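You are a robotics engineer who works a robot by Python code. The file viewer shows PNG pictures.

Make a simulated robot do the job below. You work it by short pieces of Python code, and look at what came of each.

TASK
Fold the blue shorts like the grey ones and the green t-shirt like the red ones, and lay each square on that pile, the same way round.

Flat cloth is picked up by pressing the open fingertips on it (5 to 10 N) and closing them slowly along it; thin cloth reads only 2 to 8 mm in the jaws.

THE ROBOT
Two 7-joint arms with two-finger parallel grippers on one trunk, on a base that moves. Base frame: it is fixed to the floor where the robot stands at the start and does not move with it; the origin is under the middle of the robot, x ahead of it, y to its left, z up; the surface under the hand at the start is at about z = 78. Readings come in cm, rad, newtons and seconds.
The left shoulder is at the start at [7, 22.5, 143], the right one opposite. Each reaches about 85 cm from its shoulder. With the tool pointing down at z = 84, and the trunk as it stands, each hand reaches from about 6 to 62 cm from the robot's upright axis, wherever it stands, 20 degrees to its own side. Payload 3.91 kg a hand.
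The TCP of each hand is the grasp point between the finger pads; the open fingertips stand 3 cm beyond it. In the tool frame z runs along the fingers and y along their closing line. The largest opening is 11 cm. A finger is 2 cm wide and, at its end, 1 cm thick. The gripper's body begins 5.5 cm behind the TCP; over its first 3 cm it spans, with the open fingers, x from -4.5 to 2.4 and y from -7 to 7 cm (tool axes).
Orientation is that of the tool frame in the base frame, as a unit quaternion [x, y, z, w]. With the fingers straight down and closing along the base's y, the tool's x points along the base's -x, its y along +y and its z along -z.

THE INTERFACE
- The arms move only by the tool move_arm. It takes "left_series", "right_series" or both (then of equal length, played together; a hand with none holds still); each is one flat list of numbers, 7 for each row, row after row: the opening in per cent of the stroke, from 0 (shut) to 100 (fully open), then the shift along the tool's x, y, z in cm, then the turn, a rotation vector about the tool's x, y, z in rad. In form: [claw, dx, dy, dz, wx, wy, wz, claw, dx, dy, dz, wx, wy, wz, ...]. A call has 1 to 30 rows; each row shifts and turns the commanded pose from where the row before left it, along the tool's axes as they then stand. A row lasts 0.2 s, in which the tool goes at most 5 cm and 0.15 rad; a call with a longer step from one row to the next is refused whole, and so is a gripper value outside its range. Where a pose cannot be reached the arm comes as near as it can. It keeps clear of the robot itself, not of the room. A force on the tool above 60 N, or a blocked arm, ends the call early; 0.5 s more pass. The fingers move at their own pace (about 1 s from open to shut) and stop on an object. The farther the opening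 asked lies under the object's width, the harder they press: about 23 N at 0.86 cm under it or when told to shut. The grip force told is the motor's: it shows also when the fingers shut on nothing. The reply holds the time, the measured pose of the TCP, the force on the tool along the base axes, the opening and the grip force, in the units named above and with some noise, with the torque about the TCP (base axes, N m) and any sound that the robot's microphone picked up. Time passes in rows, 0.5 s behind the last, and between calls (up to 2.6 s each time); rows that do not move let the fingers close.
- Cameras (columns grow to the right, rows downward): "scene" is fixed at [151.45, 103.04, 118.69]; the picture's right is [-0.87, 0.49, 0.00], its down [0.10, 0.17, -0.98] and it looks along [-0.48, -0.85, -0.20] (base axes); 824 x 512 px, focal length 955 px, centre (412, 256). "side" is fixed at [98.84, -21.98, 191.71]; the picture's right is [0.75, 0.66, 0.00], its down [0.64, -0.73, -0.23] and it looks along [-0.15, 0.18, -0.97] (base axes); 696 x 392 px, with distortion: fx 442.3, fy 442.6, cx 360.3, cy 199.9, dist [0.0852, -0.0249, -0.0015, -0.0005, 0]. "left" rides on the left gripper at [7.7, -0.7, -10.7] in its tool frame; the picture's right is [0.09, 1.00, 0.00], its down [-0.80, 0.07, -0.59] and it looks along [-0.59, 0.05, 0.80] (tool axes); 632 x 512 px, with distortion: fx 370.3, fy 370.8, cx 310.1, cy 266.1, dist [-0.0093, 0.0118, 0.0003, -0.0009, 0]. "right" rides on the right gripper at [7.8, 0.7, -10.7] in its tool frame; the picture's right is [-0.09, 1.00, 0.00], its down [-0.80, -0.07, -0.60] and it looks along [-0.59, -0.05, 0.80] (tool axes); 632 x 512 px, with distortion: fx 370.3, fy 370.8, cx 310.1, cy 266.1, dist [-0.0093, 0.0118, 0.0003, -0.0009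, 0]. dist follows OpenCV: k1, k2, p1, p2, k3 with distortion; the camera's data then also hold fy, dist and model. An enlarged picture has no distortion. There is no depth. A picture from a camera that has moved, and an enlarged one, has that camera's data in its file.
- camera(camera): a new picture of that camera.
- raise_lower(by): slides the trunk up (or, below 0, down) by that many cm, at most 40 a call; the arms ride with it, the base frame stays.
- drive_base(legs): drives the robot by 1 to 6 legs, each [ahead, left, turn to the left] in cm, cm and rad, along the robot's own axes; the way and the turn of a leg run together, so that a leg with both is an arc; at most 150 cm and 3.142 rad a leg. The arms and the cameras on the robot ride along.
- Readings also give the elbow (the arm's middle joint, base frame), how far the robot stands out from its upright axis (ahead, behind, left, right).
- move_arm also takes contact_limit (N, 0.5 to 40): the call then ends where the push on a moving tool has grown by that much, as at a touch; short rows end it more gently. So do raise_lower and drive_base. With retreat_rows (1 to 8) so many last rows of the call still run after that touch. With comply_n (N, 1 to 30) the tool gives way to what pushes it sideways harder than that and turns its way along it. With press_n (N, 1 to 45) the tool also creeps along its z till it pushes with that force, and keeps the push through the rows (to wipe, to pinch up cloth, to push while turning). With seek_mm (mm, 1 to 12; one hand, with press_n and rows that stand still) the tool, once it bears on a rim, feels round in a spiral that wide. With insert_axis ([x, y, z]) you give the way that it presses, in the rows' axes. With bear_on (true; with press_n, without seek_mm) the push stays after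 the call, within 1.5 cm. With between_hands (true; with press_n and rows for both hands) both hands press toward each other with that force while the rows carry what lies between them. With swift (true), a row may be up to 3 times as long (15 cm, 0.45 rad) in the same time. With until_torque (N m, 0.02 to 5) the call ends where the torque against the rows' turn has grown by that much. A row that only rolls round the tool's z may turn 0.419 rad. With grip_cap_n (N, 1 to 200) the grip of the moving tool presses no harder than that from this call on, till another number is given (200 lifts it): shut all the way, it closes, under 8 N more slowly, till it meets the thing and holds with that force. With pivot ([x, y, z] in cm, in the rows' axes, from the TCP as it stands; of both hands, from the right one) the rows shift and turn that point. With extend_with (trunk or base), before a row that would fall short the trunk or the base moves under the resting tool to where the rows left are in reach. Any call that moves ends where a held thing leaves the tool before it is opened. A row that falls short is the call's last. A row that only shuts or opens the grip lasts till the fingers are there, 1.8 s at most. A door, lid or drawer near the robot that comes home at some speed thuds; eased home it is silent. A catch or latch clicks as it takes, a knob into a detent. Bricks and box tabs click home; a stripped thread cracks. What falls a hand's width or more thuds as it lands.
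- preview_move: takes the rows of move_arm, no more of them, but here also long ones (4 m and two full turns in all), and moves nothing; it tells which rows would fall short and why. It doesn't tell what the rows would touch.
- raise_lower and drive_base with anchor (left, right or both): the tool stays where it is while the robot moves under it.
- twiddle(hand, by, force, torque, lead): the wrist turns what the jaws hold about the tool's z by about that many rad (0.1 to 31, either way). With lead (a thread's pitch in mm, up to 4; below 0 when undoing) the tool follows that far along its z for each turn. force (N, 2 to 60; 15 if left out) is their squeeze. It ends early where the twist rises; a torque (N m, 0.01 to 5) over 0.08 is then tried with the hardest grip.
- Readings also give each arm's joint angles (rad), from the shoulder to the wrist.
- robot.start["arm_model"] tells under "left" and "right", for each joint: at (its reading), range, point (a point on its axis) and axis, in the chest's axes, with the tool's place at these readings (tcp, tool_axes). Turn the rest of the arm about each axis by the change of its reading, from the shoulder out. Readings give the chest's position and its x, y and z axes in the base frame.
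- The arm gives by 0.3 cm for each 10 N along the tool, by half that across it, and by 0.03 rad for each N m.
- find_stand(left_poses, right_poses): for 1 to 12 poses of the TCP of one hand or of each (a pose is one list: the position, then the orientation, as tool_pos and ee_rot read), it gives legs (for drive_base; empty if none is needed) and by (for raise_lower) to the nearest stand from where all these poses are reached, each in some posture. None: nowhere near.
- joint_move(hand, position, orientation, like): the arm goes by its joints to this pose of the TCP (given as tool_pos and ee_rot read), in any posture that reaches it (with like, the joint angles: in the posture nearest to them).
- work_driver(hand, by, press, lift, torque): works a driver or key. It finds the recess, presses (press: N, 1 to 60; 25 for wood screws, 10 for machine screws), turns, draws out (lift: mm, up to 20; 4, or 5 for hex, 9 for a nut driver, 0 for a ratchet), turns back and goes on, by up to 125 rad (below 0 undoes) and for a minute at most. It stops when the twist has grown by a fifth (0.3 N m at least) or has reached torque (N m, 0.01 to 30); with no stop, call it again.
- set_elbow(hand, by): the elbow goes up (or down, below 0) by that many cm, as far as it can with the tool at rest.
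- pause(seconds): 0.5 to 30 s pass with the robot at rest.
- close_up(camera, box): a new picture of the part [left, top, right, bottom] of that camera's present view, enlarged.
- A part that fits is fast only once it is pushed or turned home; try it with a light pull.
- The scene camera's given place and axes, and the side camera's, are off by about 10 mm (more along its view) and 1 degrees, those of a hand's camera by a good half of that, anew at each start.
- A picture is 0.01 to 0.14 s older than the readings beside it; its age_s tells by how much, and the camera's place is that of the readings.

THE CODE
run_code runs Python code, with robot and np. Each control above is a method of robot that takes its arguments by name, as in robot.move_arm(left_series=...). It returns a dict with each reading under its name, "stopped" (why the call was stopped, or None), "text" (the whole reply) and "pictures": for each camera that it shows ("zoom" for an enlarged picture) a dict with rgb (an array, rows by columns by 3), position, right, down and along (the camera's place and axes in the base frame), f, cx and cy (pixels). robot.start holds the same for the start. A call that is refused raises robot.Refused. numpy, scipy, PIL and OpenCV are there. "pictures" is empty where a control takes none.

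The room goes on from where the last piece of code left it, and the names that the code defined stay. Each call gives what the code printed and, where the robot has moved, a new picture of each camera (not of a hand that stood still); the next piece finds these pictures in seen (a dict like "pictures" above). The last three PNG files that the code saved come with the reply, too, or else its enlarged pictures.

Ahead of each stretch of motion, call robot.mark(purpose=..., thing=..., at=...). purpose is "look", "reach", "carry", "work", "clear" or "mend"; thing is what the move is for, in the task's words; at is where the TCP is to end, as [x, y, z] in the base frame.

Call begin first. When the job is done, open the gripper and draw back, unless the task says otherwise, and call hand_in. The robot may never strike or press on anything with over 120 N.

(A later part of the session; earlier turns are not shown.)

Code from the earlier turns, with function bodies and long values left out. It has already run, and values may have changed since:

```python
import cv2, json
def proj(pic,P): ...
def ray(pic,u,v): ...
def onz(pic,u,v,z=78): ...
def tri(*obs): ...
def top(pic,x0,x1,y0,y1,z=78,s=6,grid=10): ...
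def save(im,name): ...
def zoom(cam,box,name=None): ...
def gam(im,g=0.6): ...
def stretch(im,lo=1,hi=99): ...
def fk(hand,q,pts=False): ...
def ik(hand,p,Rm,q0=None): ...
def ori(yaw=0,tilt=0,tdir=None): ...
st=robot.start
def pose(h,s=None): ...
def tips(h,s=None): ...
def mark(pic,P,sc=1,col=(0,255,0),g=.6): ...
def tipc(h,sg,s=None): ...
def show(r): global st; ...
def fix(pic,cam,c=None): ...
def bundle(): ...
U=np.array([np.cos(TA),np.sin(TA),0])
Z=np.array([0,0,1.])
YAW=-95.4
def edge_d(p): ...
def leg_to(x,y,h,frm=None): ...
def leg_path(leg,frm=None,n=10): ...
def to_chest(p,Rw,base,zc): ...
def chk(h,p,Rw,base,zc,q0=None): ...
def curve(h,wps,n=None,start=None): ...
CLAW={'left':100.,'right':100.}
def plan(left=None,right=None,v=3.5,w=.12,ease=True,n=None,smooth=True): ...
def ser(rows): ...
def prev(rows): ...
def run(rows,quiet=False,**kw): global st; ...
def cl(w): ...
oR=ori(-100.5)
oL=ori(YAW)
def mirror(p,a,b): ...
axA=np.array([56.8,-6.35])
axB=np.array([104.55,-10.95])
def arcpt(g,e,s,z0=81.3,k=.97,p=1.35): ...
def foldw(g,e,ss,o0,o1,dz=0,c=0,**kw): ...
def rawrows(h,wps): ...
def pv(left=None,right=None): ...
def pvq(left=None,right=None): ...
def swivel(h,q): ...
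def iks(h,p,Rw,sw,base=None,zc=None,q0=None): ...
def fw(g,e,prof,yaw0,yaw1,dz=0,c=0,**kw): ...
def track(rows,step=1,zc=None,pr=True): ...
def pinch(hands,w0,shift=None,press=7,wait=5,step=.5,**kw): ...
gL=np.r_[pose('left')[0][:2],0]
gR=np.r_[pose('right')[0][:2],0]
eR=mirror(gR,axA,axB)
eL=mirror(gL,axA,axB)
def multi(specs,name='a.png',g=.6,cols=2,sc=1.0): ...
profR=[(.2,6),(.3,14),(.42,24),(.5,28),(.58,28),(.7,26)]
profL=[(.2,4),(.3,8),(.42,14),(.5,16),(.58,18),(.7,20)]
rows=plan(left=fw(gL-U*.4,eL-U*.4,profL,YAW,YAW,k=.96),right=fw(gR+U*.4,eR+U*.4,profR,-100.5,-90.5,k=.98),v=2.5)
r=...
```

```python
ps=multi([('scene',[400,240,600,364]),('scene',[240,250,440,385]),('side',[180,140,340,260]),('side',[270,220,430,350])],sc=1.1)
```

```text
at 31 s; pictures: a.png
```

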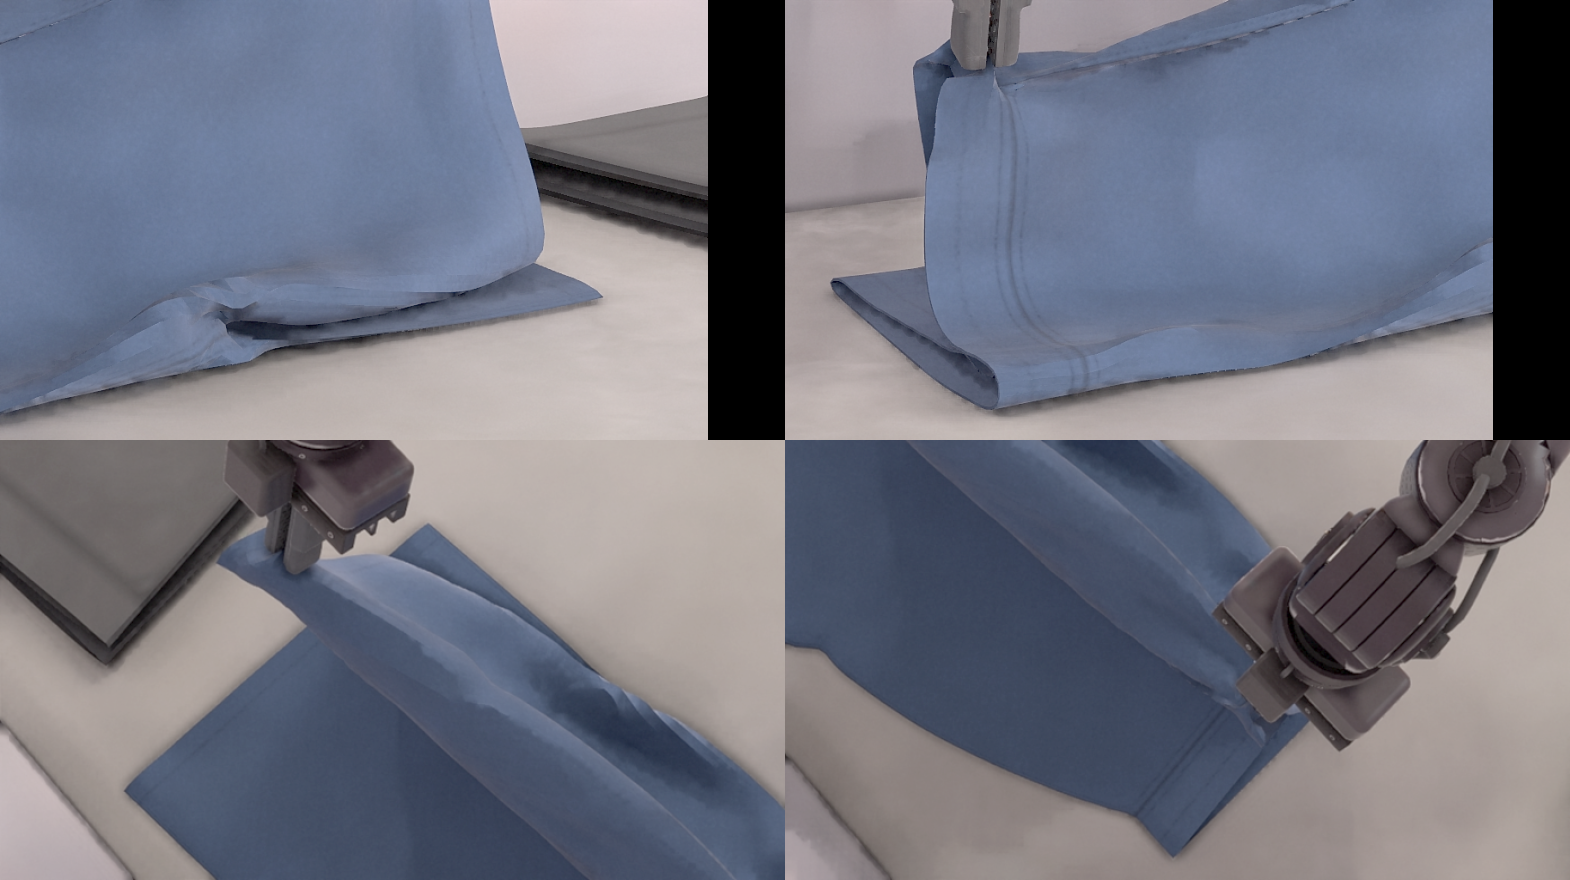

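```python
def tipw(tip,o,c=0): return (np.array(tip,float)-o.apply([0,0,3]),o,c)
def tipp(h): p,R=pose(h);return p+R.apply([0,0,3])
robot.mark(purpose='mend',thing='blue shorts',at=[60.8,-2,111])
rows=plan(left=[tipw([100.6,-14,95],ori(YAW,18)),tipw([101,-10.5,96],ori(YAW,16))],right=[tipw([60.3,-11,106.5],ori(-95,28,YAW)),tipw([61,-3.5,108.8],ori(-96,28,YAW))],v=2.5)
track(rows,2);r=prev(rows)
if 'every row' in r['text']: r=run(rows)
ps=multi([('scene',[400,220,640,369]),('side',[220,100,380,220])],sc=1.1)
```

```text
left q4 [1.37 1.49 1.58 1.67 1.72] 
  q5 [-0.09 -0.1  -0.11 -0.11 -0.12] 
  q6 [-1.24 -1.32 -1.38 -1.43 -1.46] 
  q7 [-0.05 -0.05 -0.05 -0.05 -0.06] err 0.0 min elbow z 113.07753297097477
right q4 [1.92 2.1  2.26 2.41 2.49] 
  q5 [-0.04 -0.03 -0.01  0.01 -0.74] 
  q6 [-1.39 -1.47 -1.51 -1.54 -1.56] 
  q7 [0.4  0.42 0.47 0.56 1.01] err 0.0 min elbow z 113.42847641236187
rows 9 | every row is in reach
t 33.4 stopped None base [77.01, 36.63, -1.394] chest z 142.98
  left [101.07  -9.6   98.96] z [-0.03 -0.27 -0.96] y [ 1.  -0.1 -0. ] F [-5.2  0.3  0.5] w 0.28 g 23.0 elb [99.2, 31.5, 113.0]
  right [ 61.16  -2.02 111.35] z [-0.04 -0.46 -0.89] y [ 1.   -0.09  0.01] F [ 0.2 -0.7 -0.7] w 0.65 g 3.6 elb [46.0, 37.0, 116.8]
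  >> left joints allow a turn about the tool's z of: [4.887, -2.094] | right joints allow a turn about the tool's z of: [2.269, -3.316] | stops so far: 1
at 34 s; pictures: scene, right, left, side, a.png
```

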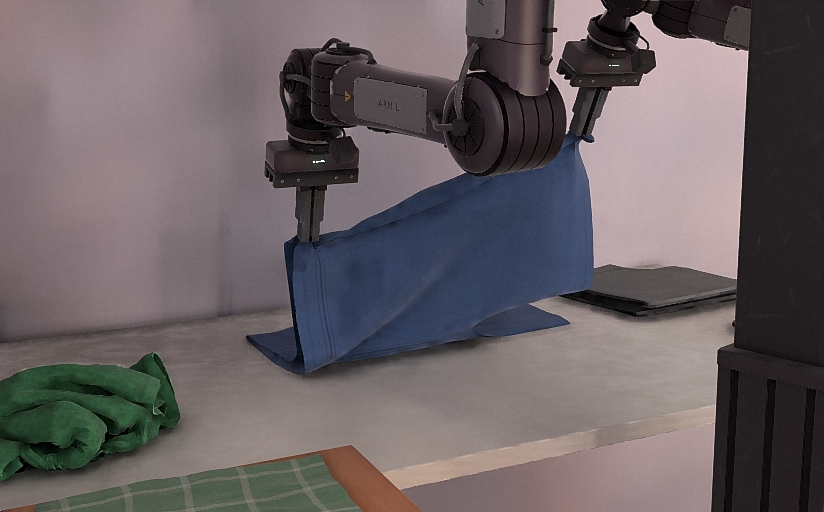

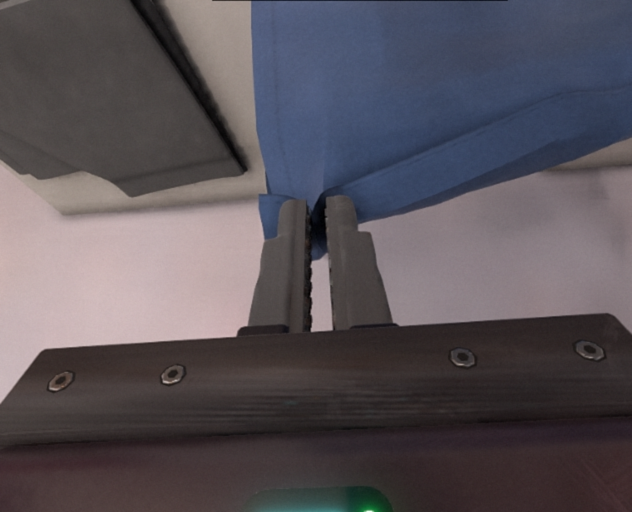

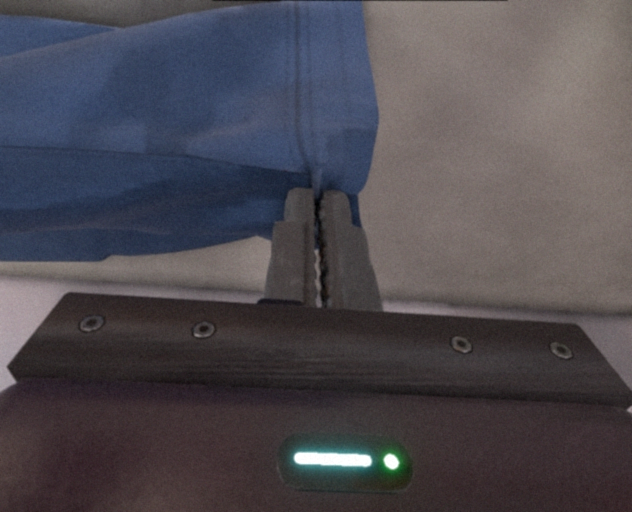

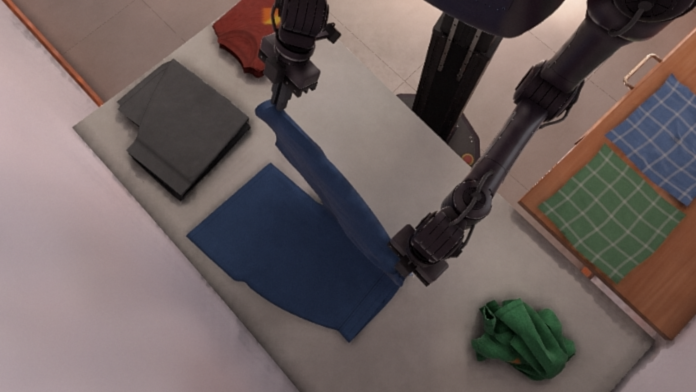

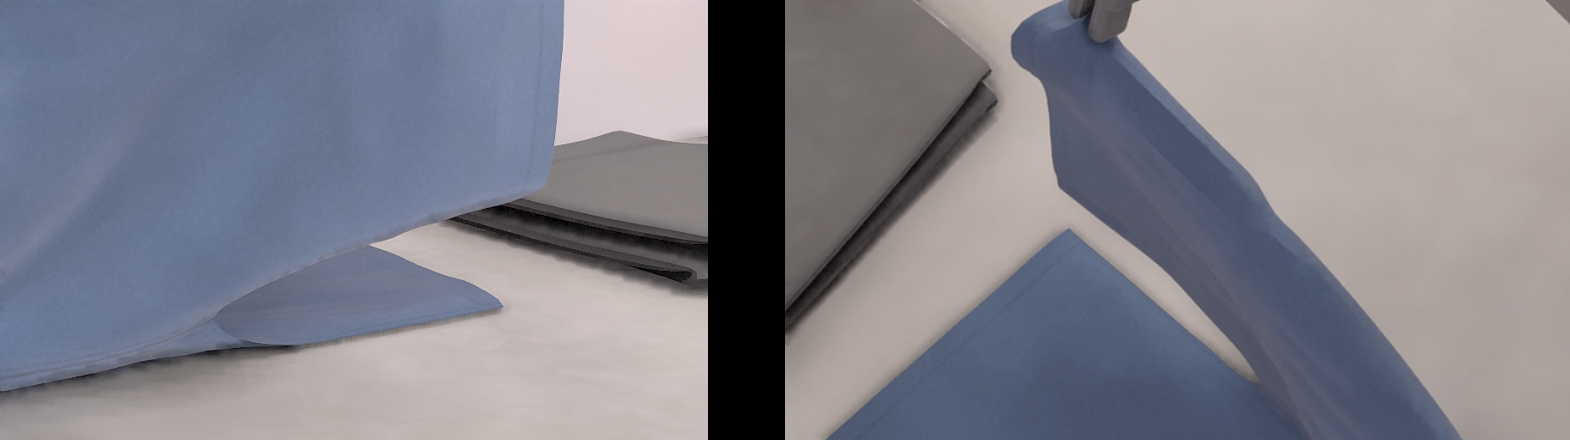

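```python
MOS={}
def multi(specs,name='a.png',g=.6,cols=2,sc=1.0):
    ims=[];ps=[];H=int(400*sc)
    for c,b in specs:
        p=zoom(c,b) if b is not None else robot.camera(camera=c)['pictures'][c]
        ps.append(fix(p,c));im=gam(p['rgb'],g);ims.append(cv2.resize(im,(int(im.shape[1]*H/im.shape[0]),H),interpolation=cv2.INTER_AREA))
    W=max(i.shape[1] for i in ims);ims=[np.pad(i,((0,0),(0,W-i.shape[1]),(0,0))) for i in ims]
    while len(ims)%cols: ims.append(ims[0]*0)
    save(np.vstack([np.hstack(ims[i:i+cols]) for i in range(0,len(ims),cols)]),name)
    MOS.update(ps=ps,H=H,W=W,cols=cols);return ps
def M(x,y):
    i=int(y//MOS['H'])*MOS['cols']+int(x//MOS['W']);p=MOS['ps'][i];k=p['rgb'].shape[0]/MOS['H']
    return p,(x%MOS['W']+.5)*k-.5,(y%MOS['H']+.5)*k-.5
MOS.update(ps=ps,H=440,W=785,cols=2)
print('tip',tri(M(545,187),M(1060,187)),'far inner',tri(M(503,307),M(1069,229)),tipp('right'),tipp('left'))
sdn=fix(seen['side'],'side')
print(onz(sdn,187,236,78.5),onz(sdn,348,341,78.8))
```

```text
tip (array([55.84, -8.26, 84.68]), [np.float64(0.49107371509320535), np.float64(0.4910737150932061)]) far inner (array([56.56, -9.71, 78.14]), [np.float64(0.11404489537743813), np.float64(0.11404489537744002)]) [ 61.04  -3.41 108.69] [100.97 -10.42  96.08]
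[ 54.54 -37.83  78.5 ] [102.42 -29.76  78.8 ]
at 34 s; pictures: none, as the robot has not moved
```

```python
robot.mark(purpose='work',thing='blue shorts',at=[59,-33,82])
rows=plan(left=[tipw([101,-10.6,95],ori(YAW,14)),tipw([100.8,-12.8,93.5],ori(YAW,12)),tipw([100.3,-17.5,89.3],ori(YAW,8))],
          right=[tipw([61.5,-1,104.2],ori(-96,22,YAW)),tipw([61.1,-6,101],ori(-95,19,YAW)),tipw([60.4,-15.5,92.5],ori(-93,12,YAW))],v=2)
track(rows,2);r=prev(rows)
if 'every row' in r['text']: r=run(rows)
ps=multi([('scene',[400,220,640,369]),('side',[180,130,380,280])],sc=1.1)
```

```text
left q4 [1.71 1.67 1.59 1.49 1.39 1.28 1.16] 
  q5 [-0.13 -0.12 -0.11 -0.1  -0.1  -0.09 -0.08] 
  q6 [-1.47 -1.47 -1.47 -1.45 -1.43 -1.4  -1.37] 
  q7 [-0.06 -0.05 -0.05 -0.04 -0.04 -0.03 -0.03] err 0.0 min elbow z 113.08807953795427
right q4 [2.49 2.43 2.32 2.17 2.02 1.86 1.69] 
  q5 [-0.57 -0.57 -0.58 -0.59 -0.59 -0.59 -0.57] 
  q6 [-1.53 -1.51 -1.52 -1.53 -1.52 -1.49 -1.45] 
  q7 [0.96 0.99 0.91 0.83 0.79 0.77 0.75] err 0.0 min elbow z 113.11485800365558
rows 14 | every row is in reach
t 38.2 stopped None base [77.01, 36.63, -1.394] chest z 142.98
  left [100.41 -17.03  92.19] z [-0.01 -0.14 -0.99] y [ 1.   -0.09  0.  ] F [-1.  -1.5 -2.3] w 0.28 g 22.7 elb [100.6, 21.9, 115.5]
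  right [ 60.25 -14.98  95.53] z [-0.02 -0.21 -0.98] y [ 1.   -0.06 -0.01] F [-0.8  0.4 -1. ] w 0.62 g 3.0 elb [53.3, 24.3, 113.1]
  >> left joints allow a turn about the tool's z of: [5.411, -0.873] | right joints allow a turn about the tool's z of: [3.142, -5.236] | stops so far: 1
at 39 s; pictures: scene, right, left, side, a.png
```

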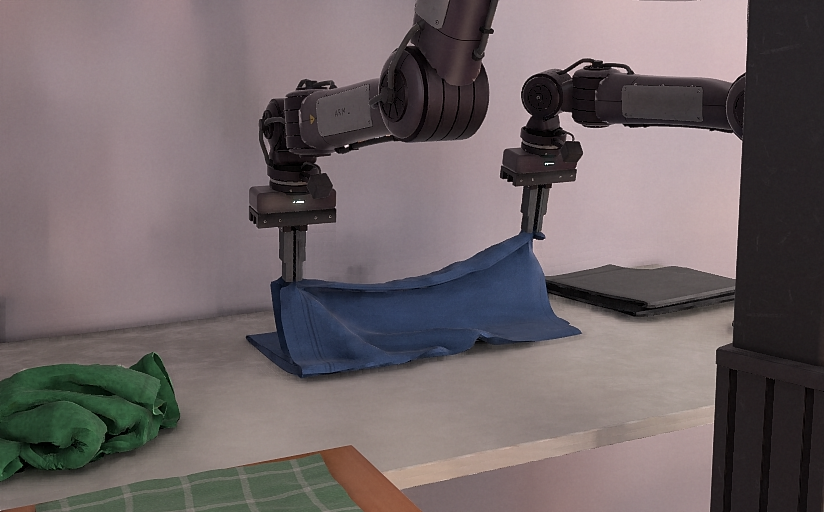

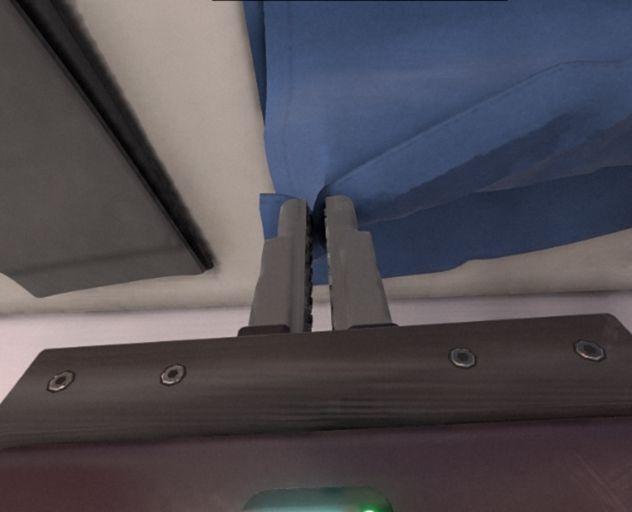

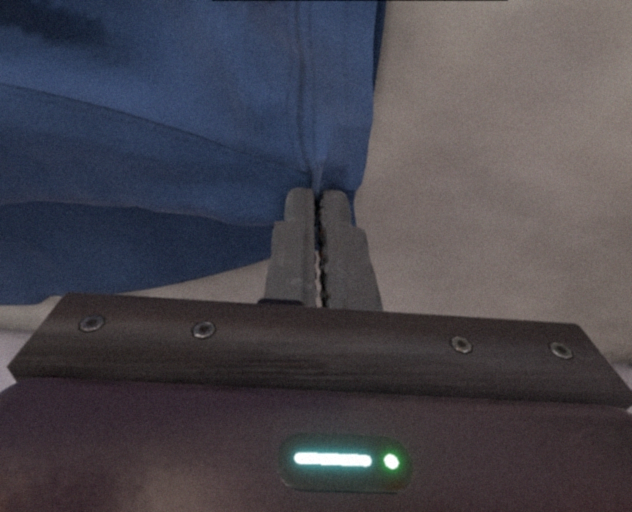

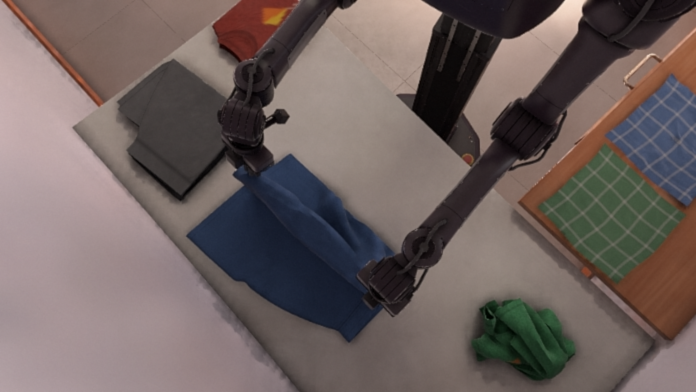

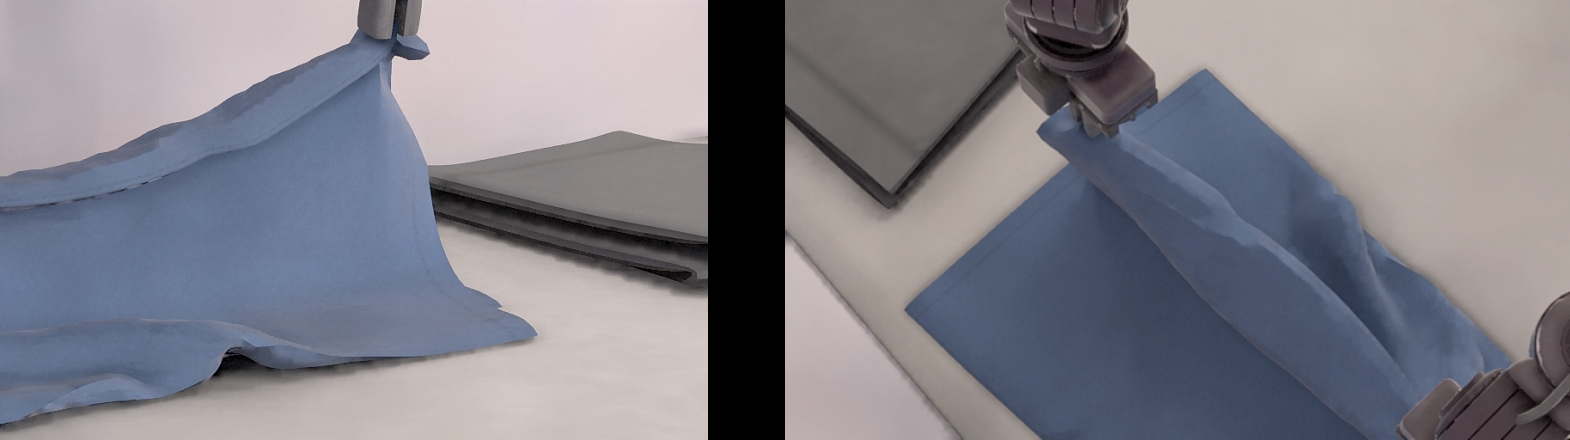

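```python
rows=plan(left=[tipw([99.9,-21.8,86.2],ori(YAW,12))],right=[tipw([59.3,-22.5,87.8],ori(-92,13,YAW))],v=2)
T_=track(rows,2);r=prev(rows)
for h,t,o in(('left',[99.9,-21.8,86.2],ori(YAW,12)),('right',[59.3,-22.5,87.8],ori(-92,13,YAW))):
    print(chk(h,tipw(t,o)[0],o,st['robot x, y, heading'],130,T_[h][-1,:7]))
if 'every row' in r['text']:
    r=run(rows)
    r=show(robot.raise_lower(by=-13.5,anchor='both'))
```

```text
left q4 [1.1  0.99 0.85] 
  q5 [-0.08 -0.07 -0.07] 
  q6 [-1.33 -1.24 -1.15] 
  q7 [-0.03 -0.03 -0.03] err 0.0 min elbow z 115.87307558548464
right q4 [1.63 1.48 1.31] 
  q5 [-0.36 -0.35 -0.33] 
  q6 [-1.42 -1.35 -1.27] 
  q7 [0.56 0.55 0.53] err 0.0 min elbow z 113.22309452257453
rows 6 | every row is in reach
(np.float64(0.0), array([ 0.46, -0.09, -0.13,  1.26, -0.08, -1.52, -0.04]), array([100.18,  18.62, 104.18]))
(np.float64(0.0), array([ 0.23,  0.04,  0.15,  1.61, -0.37, -1.63,  0.43]), array([ 56.15,  17.  , 101.38]))
t 40.3 stopped None base [77.01, 36.63, -1.394] chest z 142.98
  left [ 99.9  -21.29  89.1 ] z [-0.01 -0.2  -0.98] y [ 1.   -0.1   0.01] F [-1.3 -0.3 -1.2] w 0.28 g 23.4 elb [100.6, 17.7, 117.7]
  right [ 59.38 -21.87  90.78] z [-0.02 -0.23 -0.97] y [ 1.   -0.04 -0.01] F [ 0.2  0.6 -0.6] w 0.62 g 3.0 elb [52.8, 17.6, 114.3]
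  >> left joints allow a turn about the tool's z of: [5.411, -0.698] | right joints allow a turn about the tool's z of: [2.094, -5.76] | stops so far: 1
t 42.9 stopped None base [77.01, 36.63, -1.394] chest z 129.72
  left [ 99.93 -21.29  89.22] z [-0.01 -0.2  -0.98] y [ 1.   -0.09  0.01] F [-0.6 -0.6 -1.5] w 0.28 g 23.1 elb [100.2, 18.8, 103.8]
  right [ 59.39 -21.89  90.83] z [-0.02 -0.23 -0.97] y [ 1.   -0.04 -0.01] F [-0.7  0.1 -0.4] w 0.62 g 2.8 elb [56.6, 17.0, 101.1]
  >> stops so far: 1
at 43 s; pictures: scene, right, left, side
```

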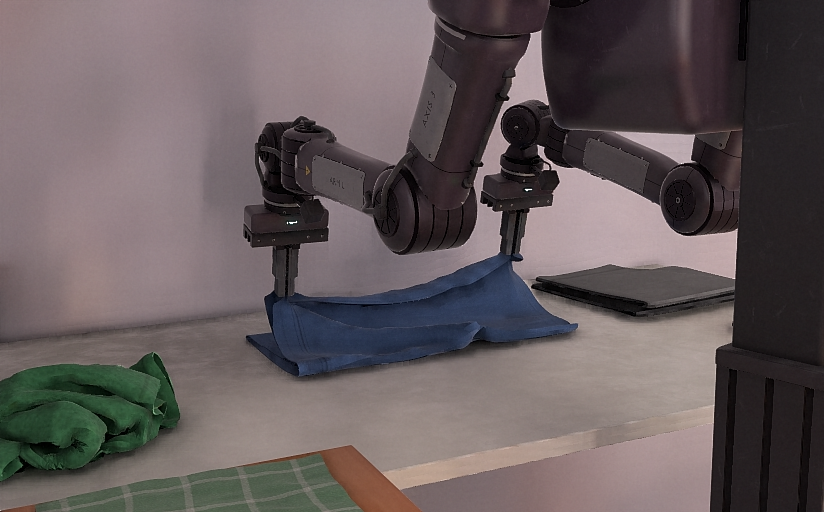

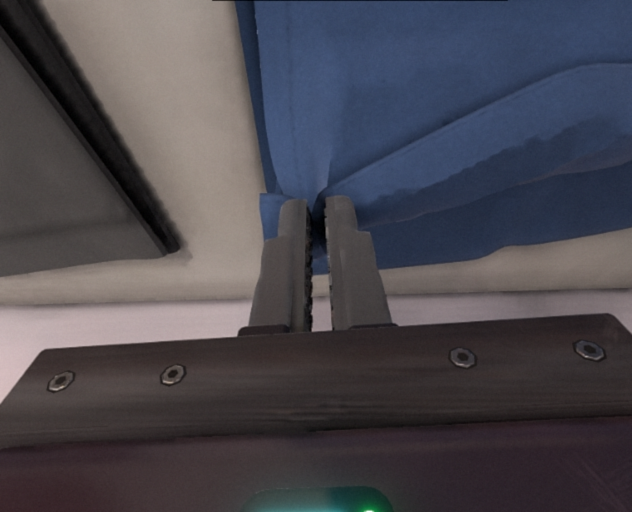

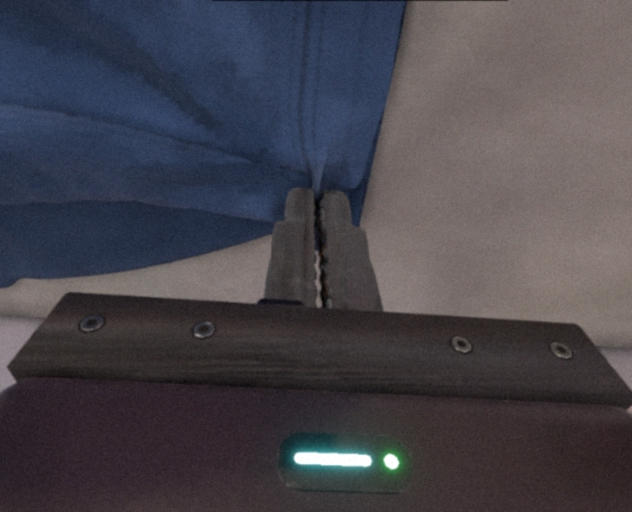

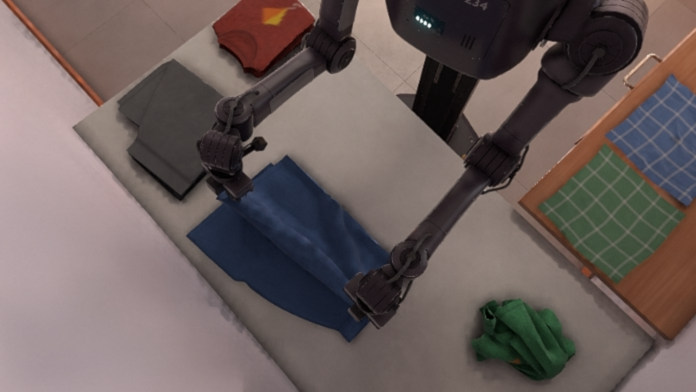

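```python
rows=plan(left=[tipw([99.5,-25.8,82.6],ori(YAW,6))],right=[tipw([58.1,-31.8,82.4],ori(-91,9,YAW))],v=1.5)
T_=track(rows,2);r=prev(rows)
if 'every row' in r['text']: r=run(rows)
ps=multi([('scene',[400,240,600,364]),('scene',[230,270,430,394]),('side',[180,130,380,280]),('side',[260,210,420,350])],sc=1.1)
```

```text
left q4 [1.22 1.12 1.01 0.87 0.76] 
  q5 [-0.06 -0.05 -0.05 -0.05 -0.04] 
  q6 [-1.52 -1.5  -1.47 -1.43 -1.4 ] 
  q7 [-0.05 -0.05 -0.04 -0.05 -0.05] err 0.0 min elbow z 104.29004181364871
right q4 [1.57 1.43 1.27 1.09 0.94] 
  q5 [-0.49 -0.48 -0.46 -0.43 -0.4 ] 
  q6 [-1.63 -1.58 -1.52 -1.45 -1.39] 
  q7 [0.52 0.51 0.5  0.48 0.46] err 0.0 min elbow z 101.42479219942356
rows 9 | every row is in reach
t 45.4 stopped None base [77.01, 36.63, -1.394] chest z 129.72
  left [ 99.51 -25.52  85.48] z [-0.02 -0.11 -0.99] y [ 1.  -0.1 -0. ] F [-2.1  0.6 -1.8] w 0.28 g 23.2 elb [100.2, 12.9, 108.2]
  right [ 58.13 -31.31  85.29] z [-0.02 -0.15 -0.99] y [ 1.   -0.02 -0.01] F [ 1.6  4.2 -2.7] w 0.62 g 3.7 elb [54.6, 7.5, 106.2]
  >> left joints allow a turn about the tool's z of: [4.189, -1.745] | right joints allow a turn about the tool's z of: [5.411, -5.585] | stops so far: 1
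at 45 s; pictures: scene, right, left, side, a.png
```

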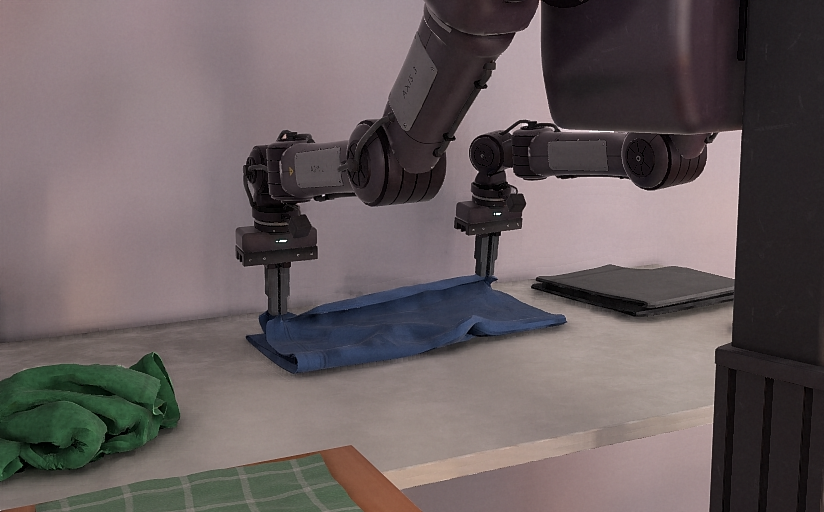

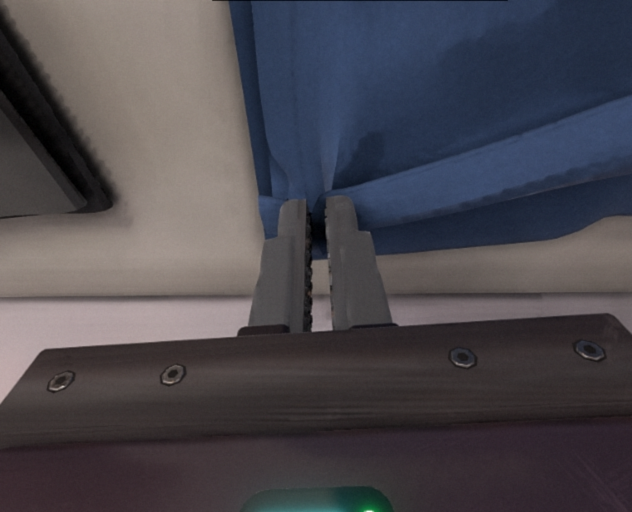

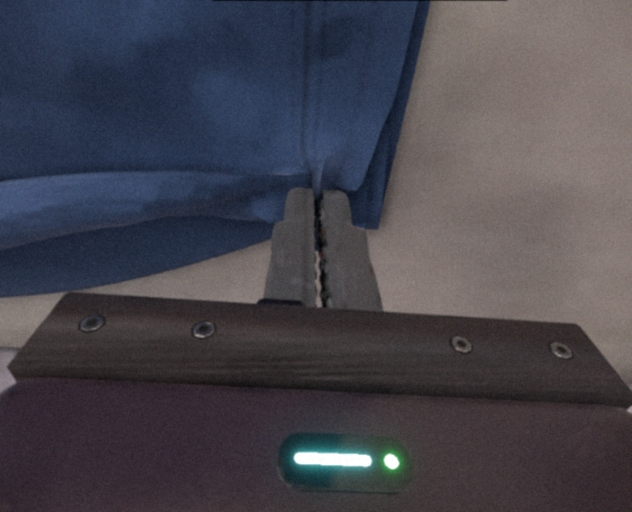

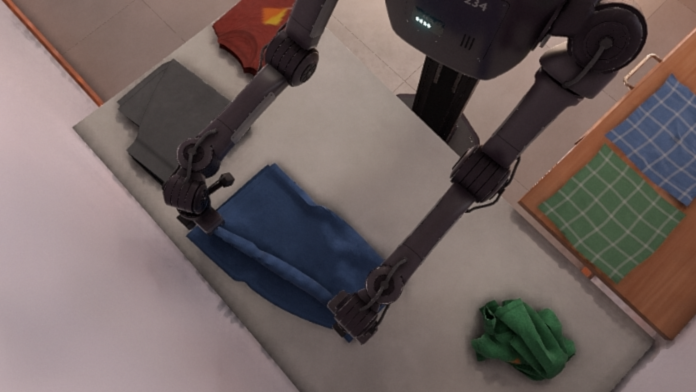

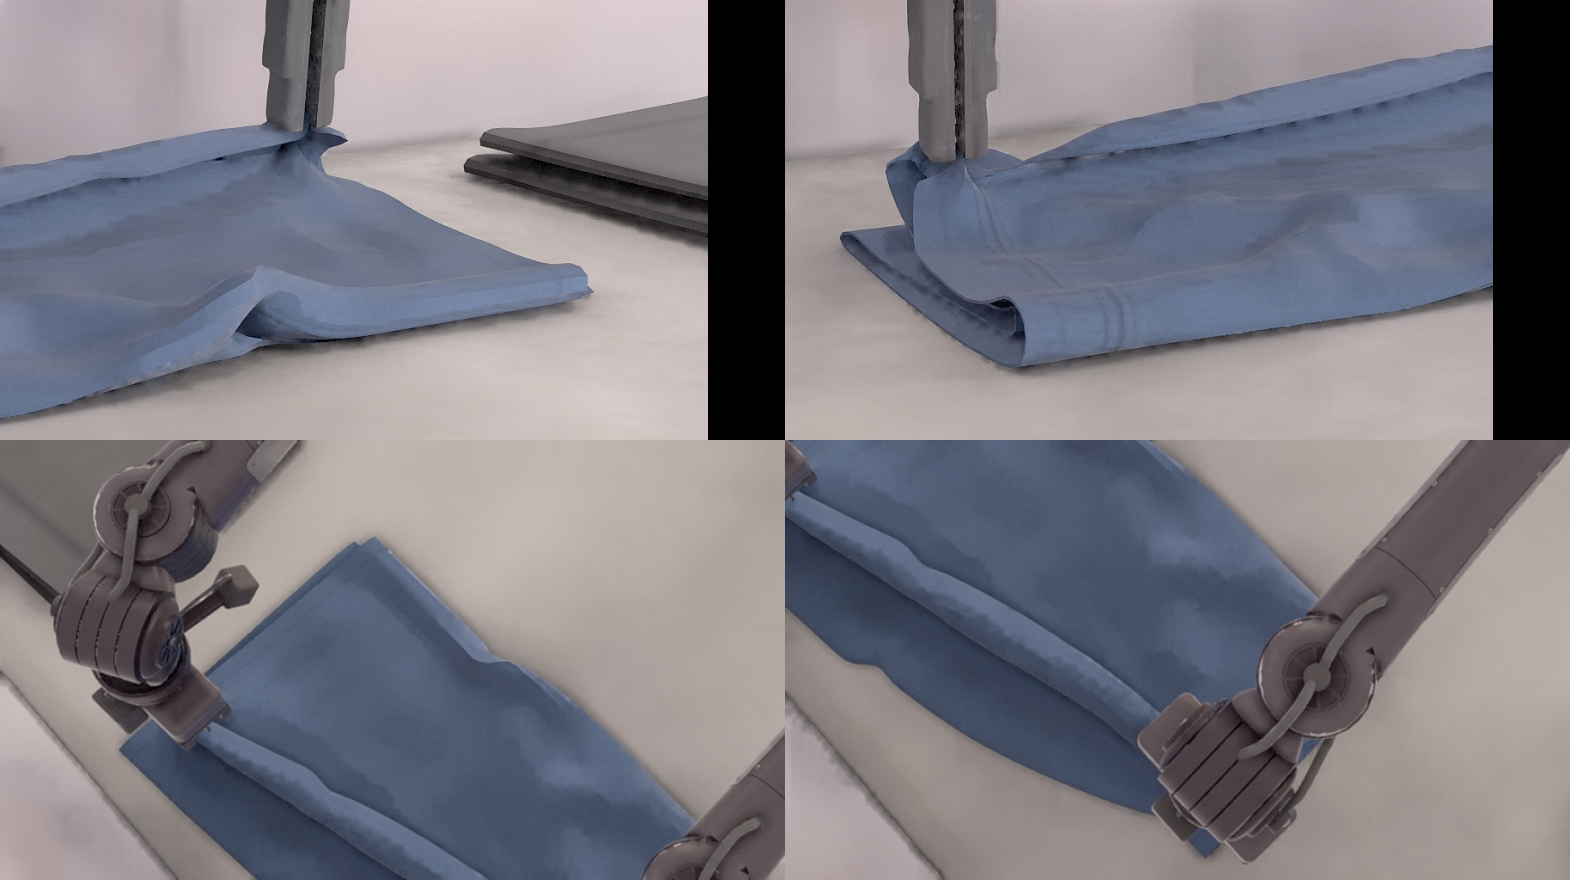

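```python
rows=plan(left=[tipw([99.3,-27.6,81],ori(YAW,7))],right=[tipw([57.7,-33.8,80.8],ori(-91,12,YAW))],v=1.2)
r=run(rows,quiet=True)
robot.mark(purpose='clear',thing='blue shorts',at=[58,-36,88])
CLAW['left']=CLAW['right']=cl(3)
rows=plan(left=[tipw([99.1,-30.8,80.8],ori(YAW,12),cl(3.5)),tipw([99,-32,86],ori(YAW,16),cl(5))],right=[tipw([57.4,-37,80.2],ori(-91,17,YAW),cl(3.5)),tipw([57.6,-37,86],ori(-91,20,YAW),cl(5))],v=1.2,smooth=False)
rows={h:np.vstack([[[cl(3),0,0,0,0,0,0]]*2,x]) for h,x in rows.items()}
r=prev(rows)
if 'every row' in r['text']: r=run(rows)
ps=multi([('scene',[400,240,600,364]),('scene',[230,270,430,394]),('side',[180,130,380,280]),('side',[260,210,420,350])],sc=1.1)
```

```text
rows 11 | every row is in reach
t 50.4 stopped None base [77.01, 36.63, -1.394] chest z 129.46
  left [ 99.14 -31.13  88.89] z [-0.02 -0.27 -0.96] y [ 1.  -0.1  0. ] F [-1.7 -0.9 -1.9] w 4.87 g 0.1 elb [100.2, 10.5, 110.6]
  right [ 57.6  -35.93  88.83] z [-0.03 -0.34 -0.94] y [ 1.   -0.03 -0.02] F [-0.9 -0.2 -2.5] w 4.84 g 0.0 elb [53.6, 6.4, 106.8]
  >> left joints allow a turn about the tool's z of: [4.014, -1.571] | right joints allow a turn about the tool's z of: [5.411, -5.585] | stops so far: 1
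at 50 s; pictures: scene, right, left, side, a.png
```

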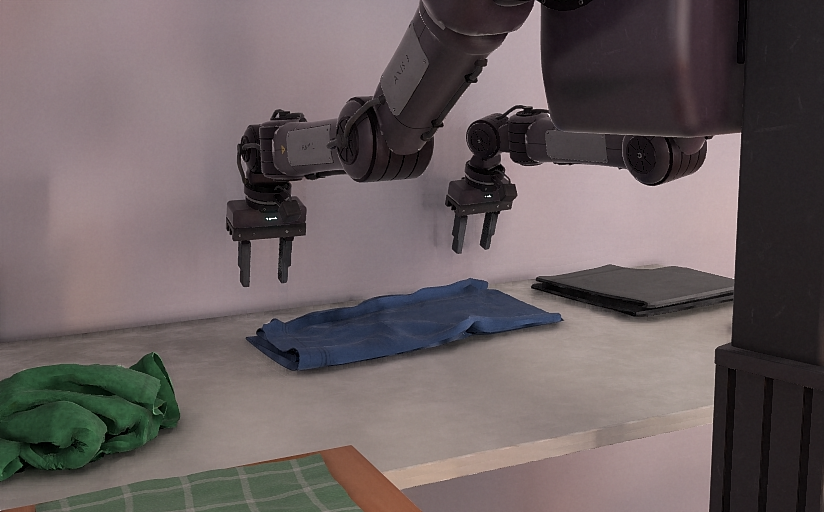

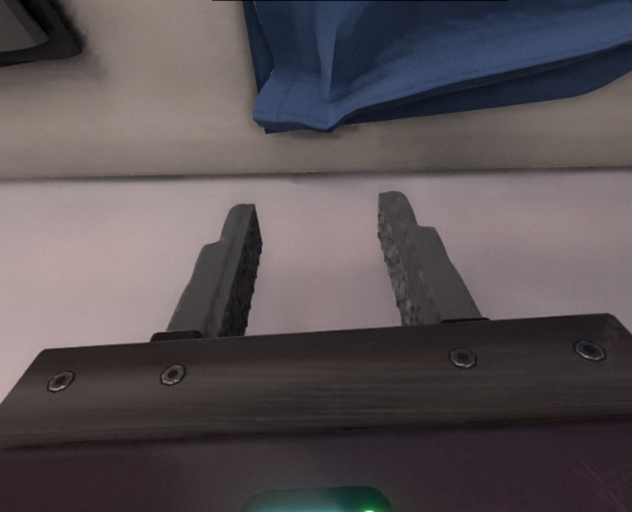

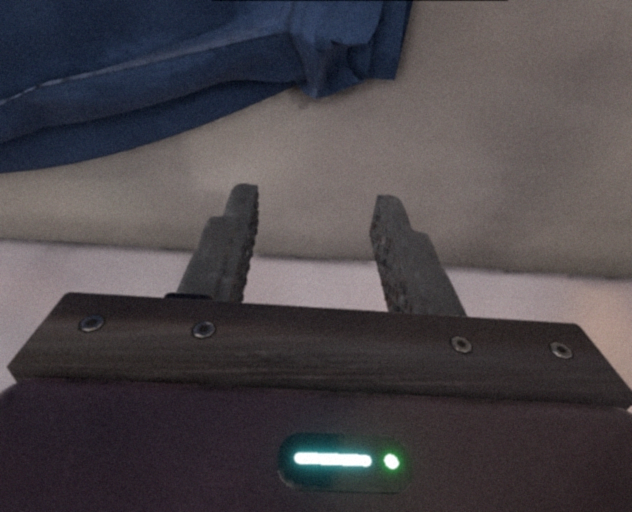

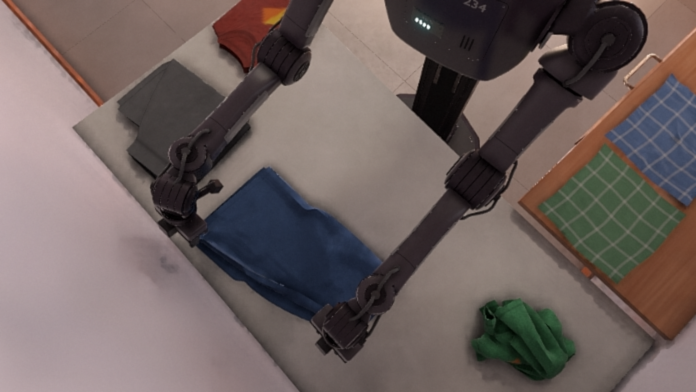

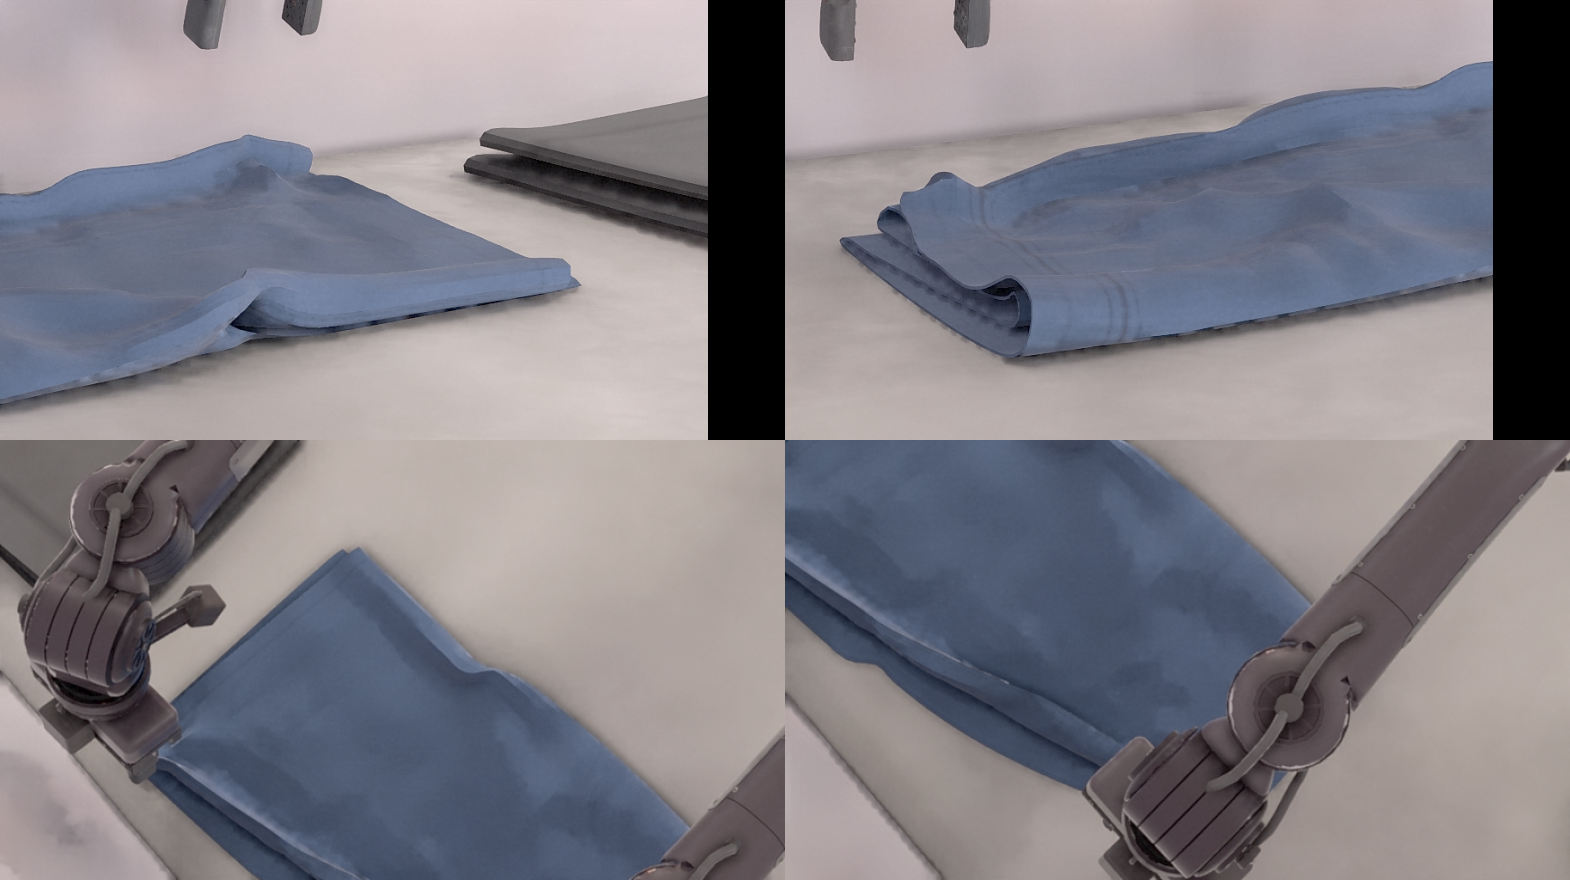

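```python
S4=dict(seen)
p=fix(zoom('side',[170,150,410,360]),'side')
a=gam(top(p,48,110,-44,-2,z=79,s=16,grid=5))
save(a,'a.png')
save(np.hstack([gam(top(fix(S4['right'],'right'),50,80,-44,-20,z=79,s=16,grid=5)),gam(top(fix(S4['left'],'left'),80,110,-44,-20,z=79,s=16,grid=5))]),'b.png')
```

```text
at 50 s; pictures: a.png, b.png
```

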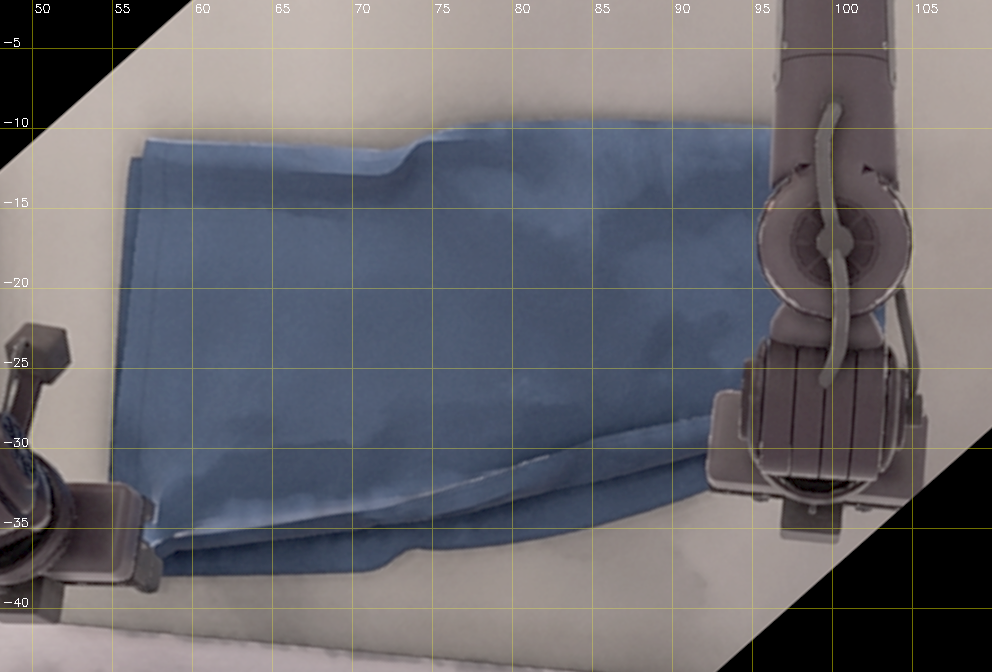

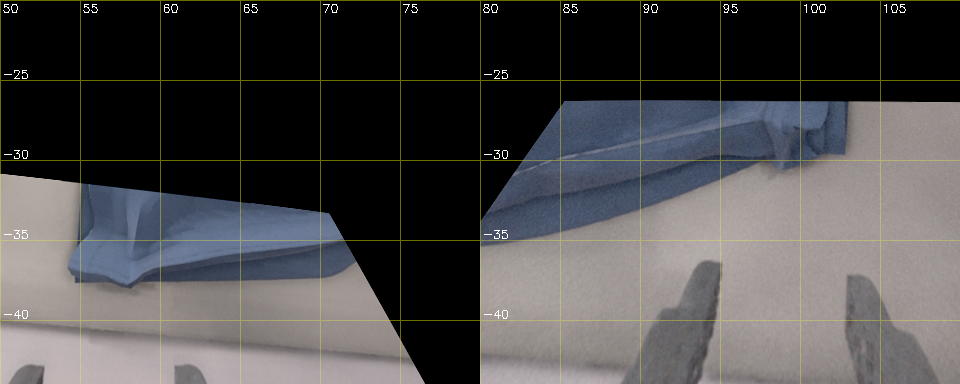

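```python
robot.mark(purpose='work',thing='blue shorts',at=[68.5,-37,82.3])
r=robot.raise_lower(by=-3.5);st=r
oLs=ori(-76,12,-80);oRs=ori(-81,16,-84)
L=[tipw([90,-26,82.5],ori(-82,12,-85),100),tipw([87.6,-24.8,79.6],oLs,100),tipw([88.4,-29,79.3],oLs,100),tipw([89.3,-34.5,79.3],oLs,100),tipw([88.5,-34,84],oLs,cl(9))]
Rr=[tipw([65,-30.5,82.5],ori(-84,16,-86),100),tipw([67.3,-29.3,79.7],oRs,100),tipw([67.8,-33,79.4],oRs,100),tipw([68.4,-38,79.4],oRs,100),tipw([69.5,-37,84],oRs,cl(9))]
rows=plan(left=L,right=Rr,v=1.6)
track(rows,3);r=prev(rows)
if 'every row' in r['text']: r=run(rows)
ps=multi([('scene',[380,240,600,376]),('scene',[230,270,430,394])],sc=1.1)
```

```text
left q4 [0.7  0.86 0.94 0.9  0.57 0.12 0.12] 
  q5 [-0.05  0.05  0.15  0.24  0.18 -0.   -0.  ] 
  q6 [-1.26 -1.35 -1.41 -1.37 -1.23 -0.98 -1.  ] 
  q7 [-0.01  0.09  0.18  0.28  0.33  0.47  0.47] err 2.9 min elbow z 103.65698812352562
right q4 [1.   1.14 1.22 1.21 1.01 0.64 0.64] 
  q5 [-0.34 -0.38 -0.4  -0.39 -0.36 -0.29 -0.29] 
  q6 [-1.28 -1.36 -1.42 -1.37 -1.3  -1.16 -1.19] 
  q7 [0.45 0.46 0.46 0.47 0.44 0.38 0.38] err 0.0 min elbow z 100.1139534290793
rows 21 | left hand would fall short: row 15, 16, 17 (row 15: the arm is stretched; short by 1.3 cm and 0.0 rad; the last pose is in reach with the trunk moved by -10.0 cm; with extend_with the robot looks for a place from which the rows are in reach)
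at 51 s; pictures: scene, right, left, side, a.png
```

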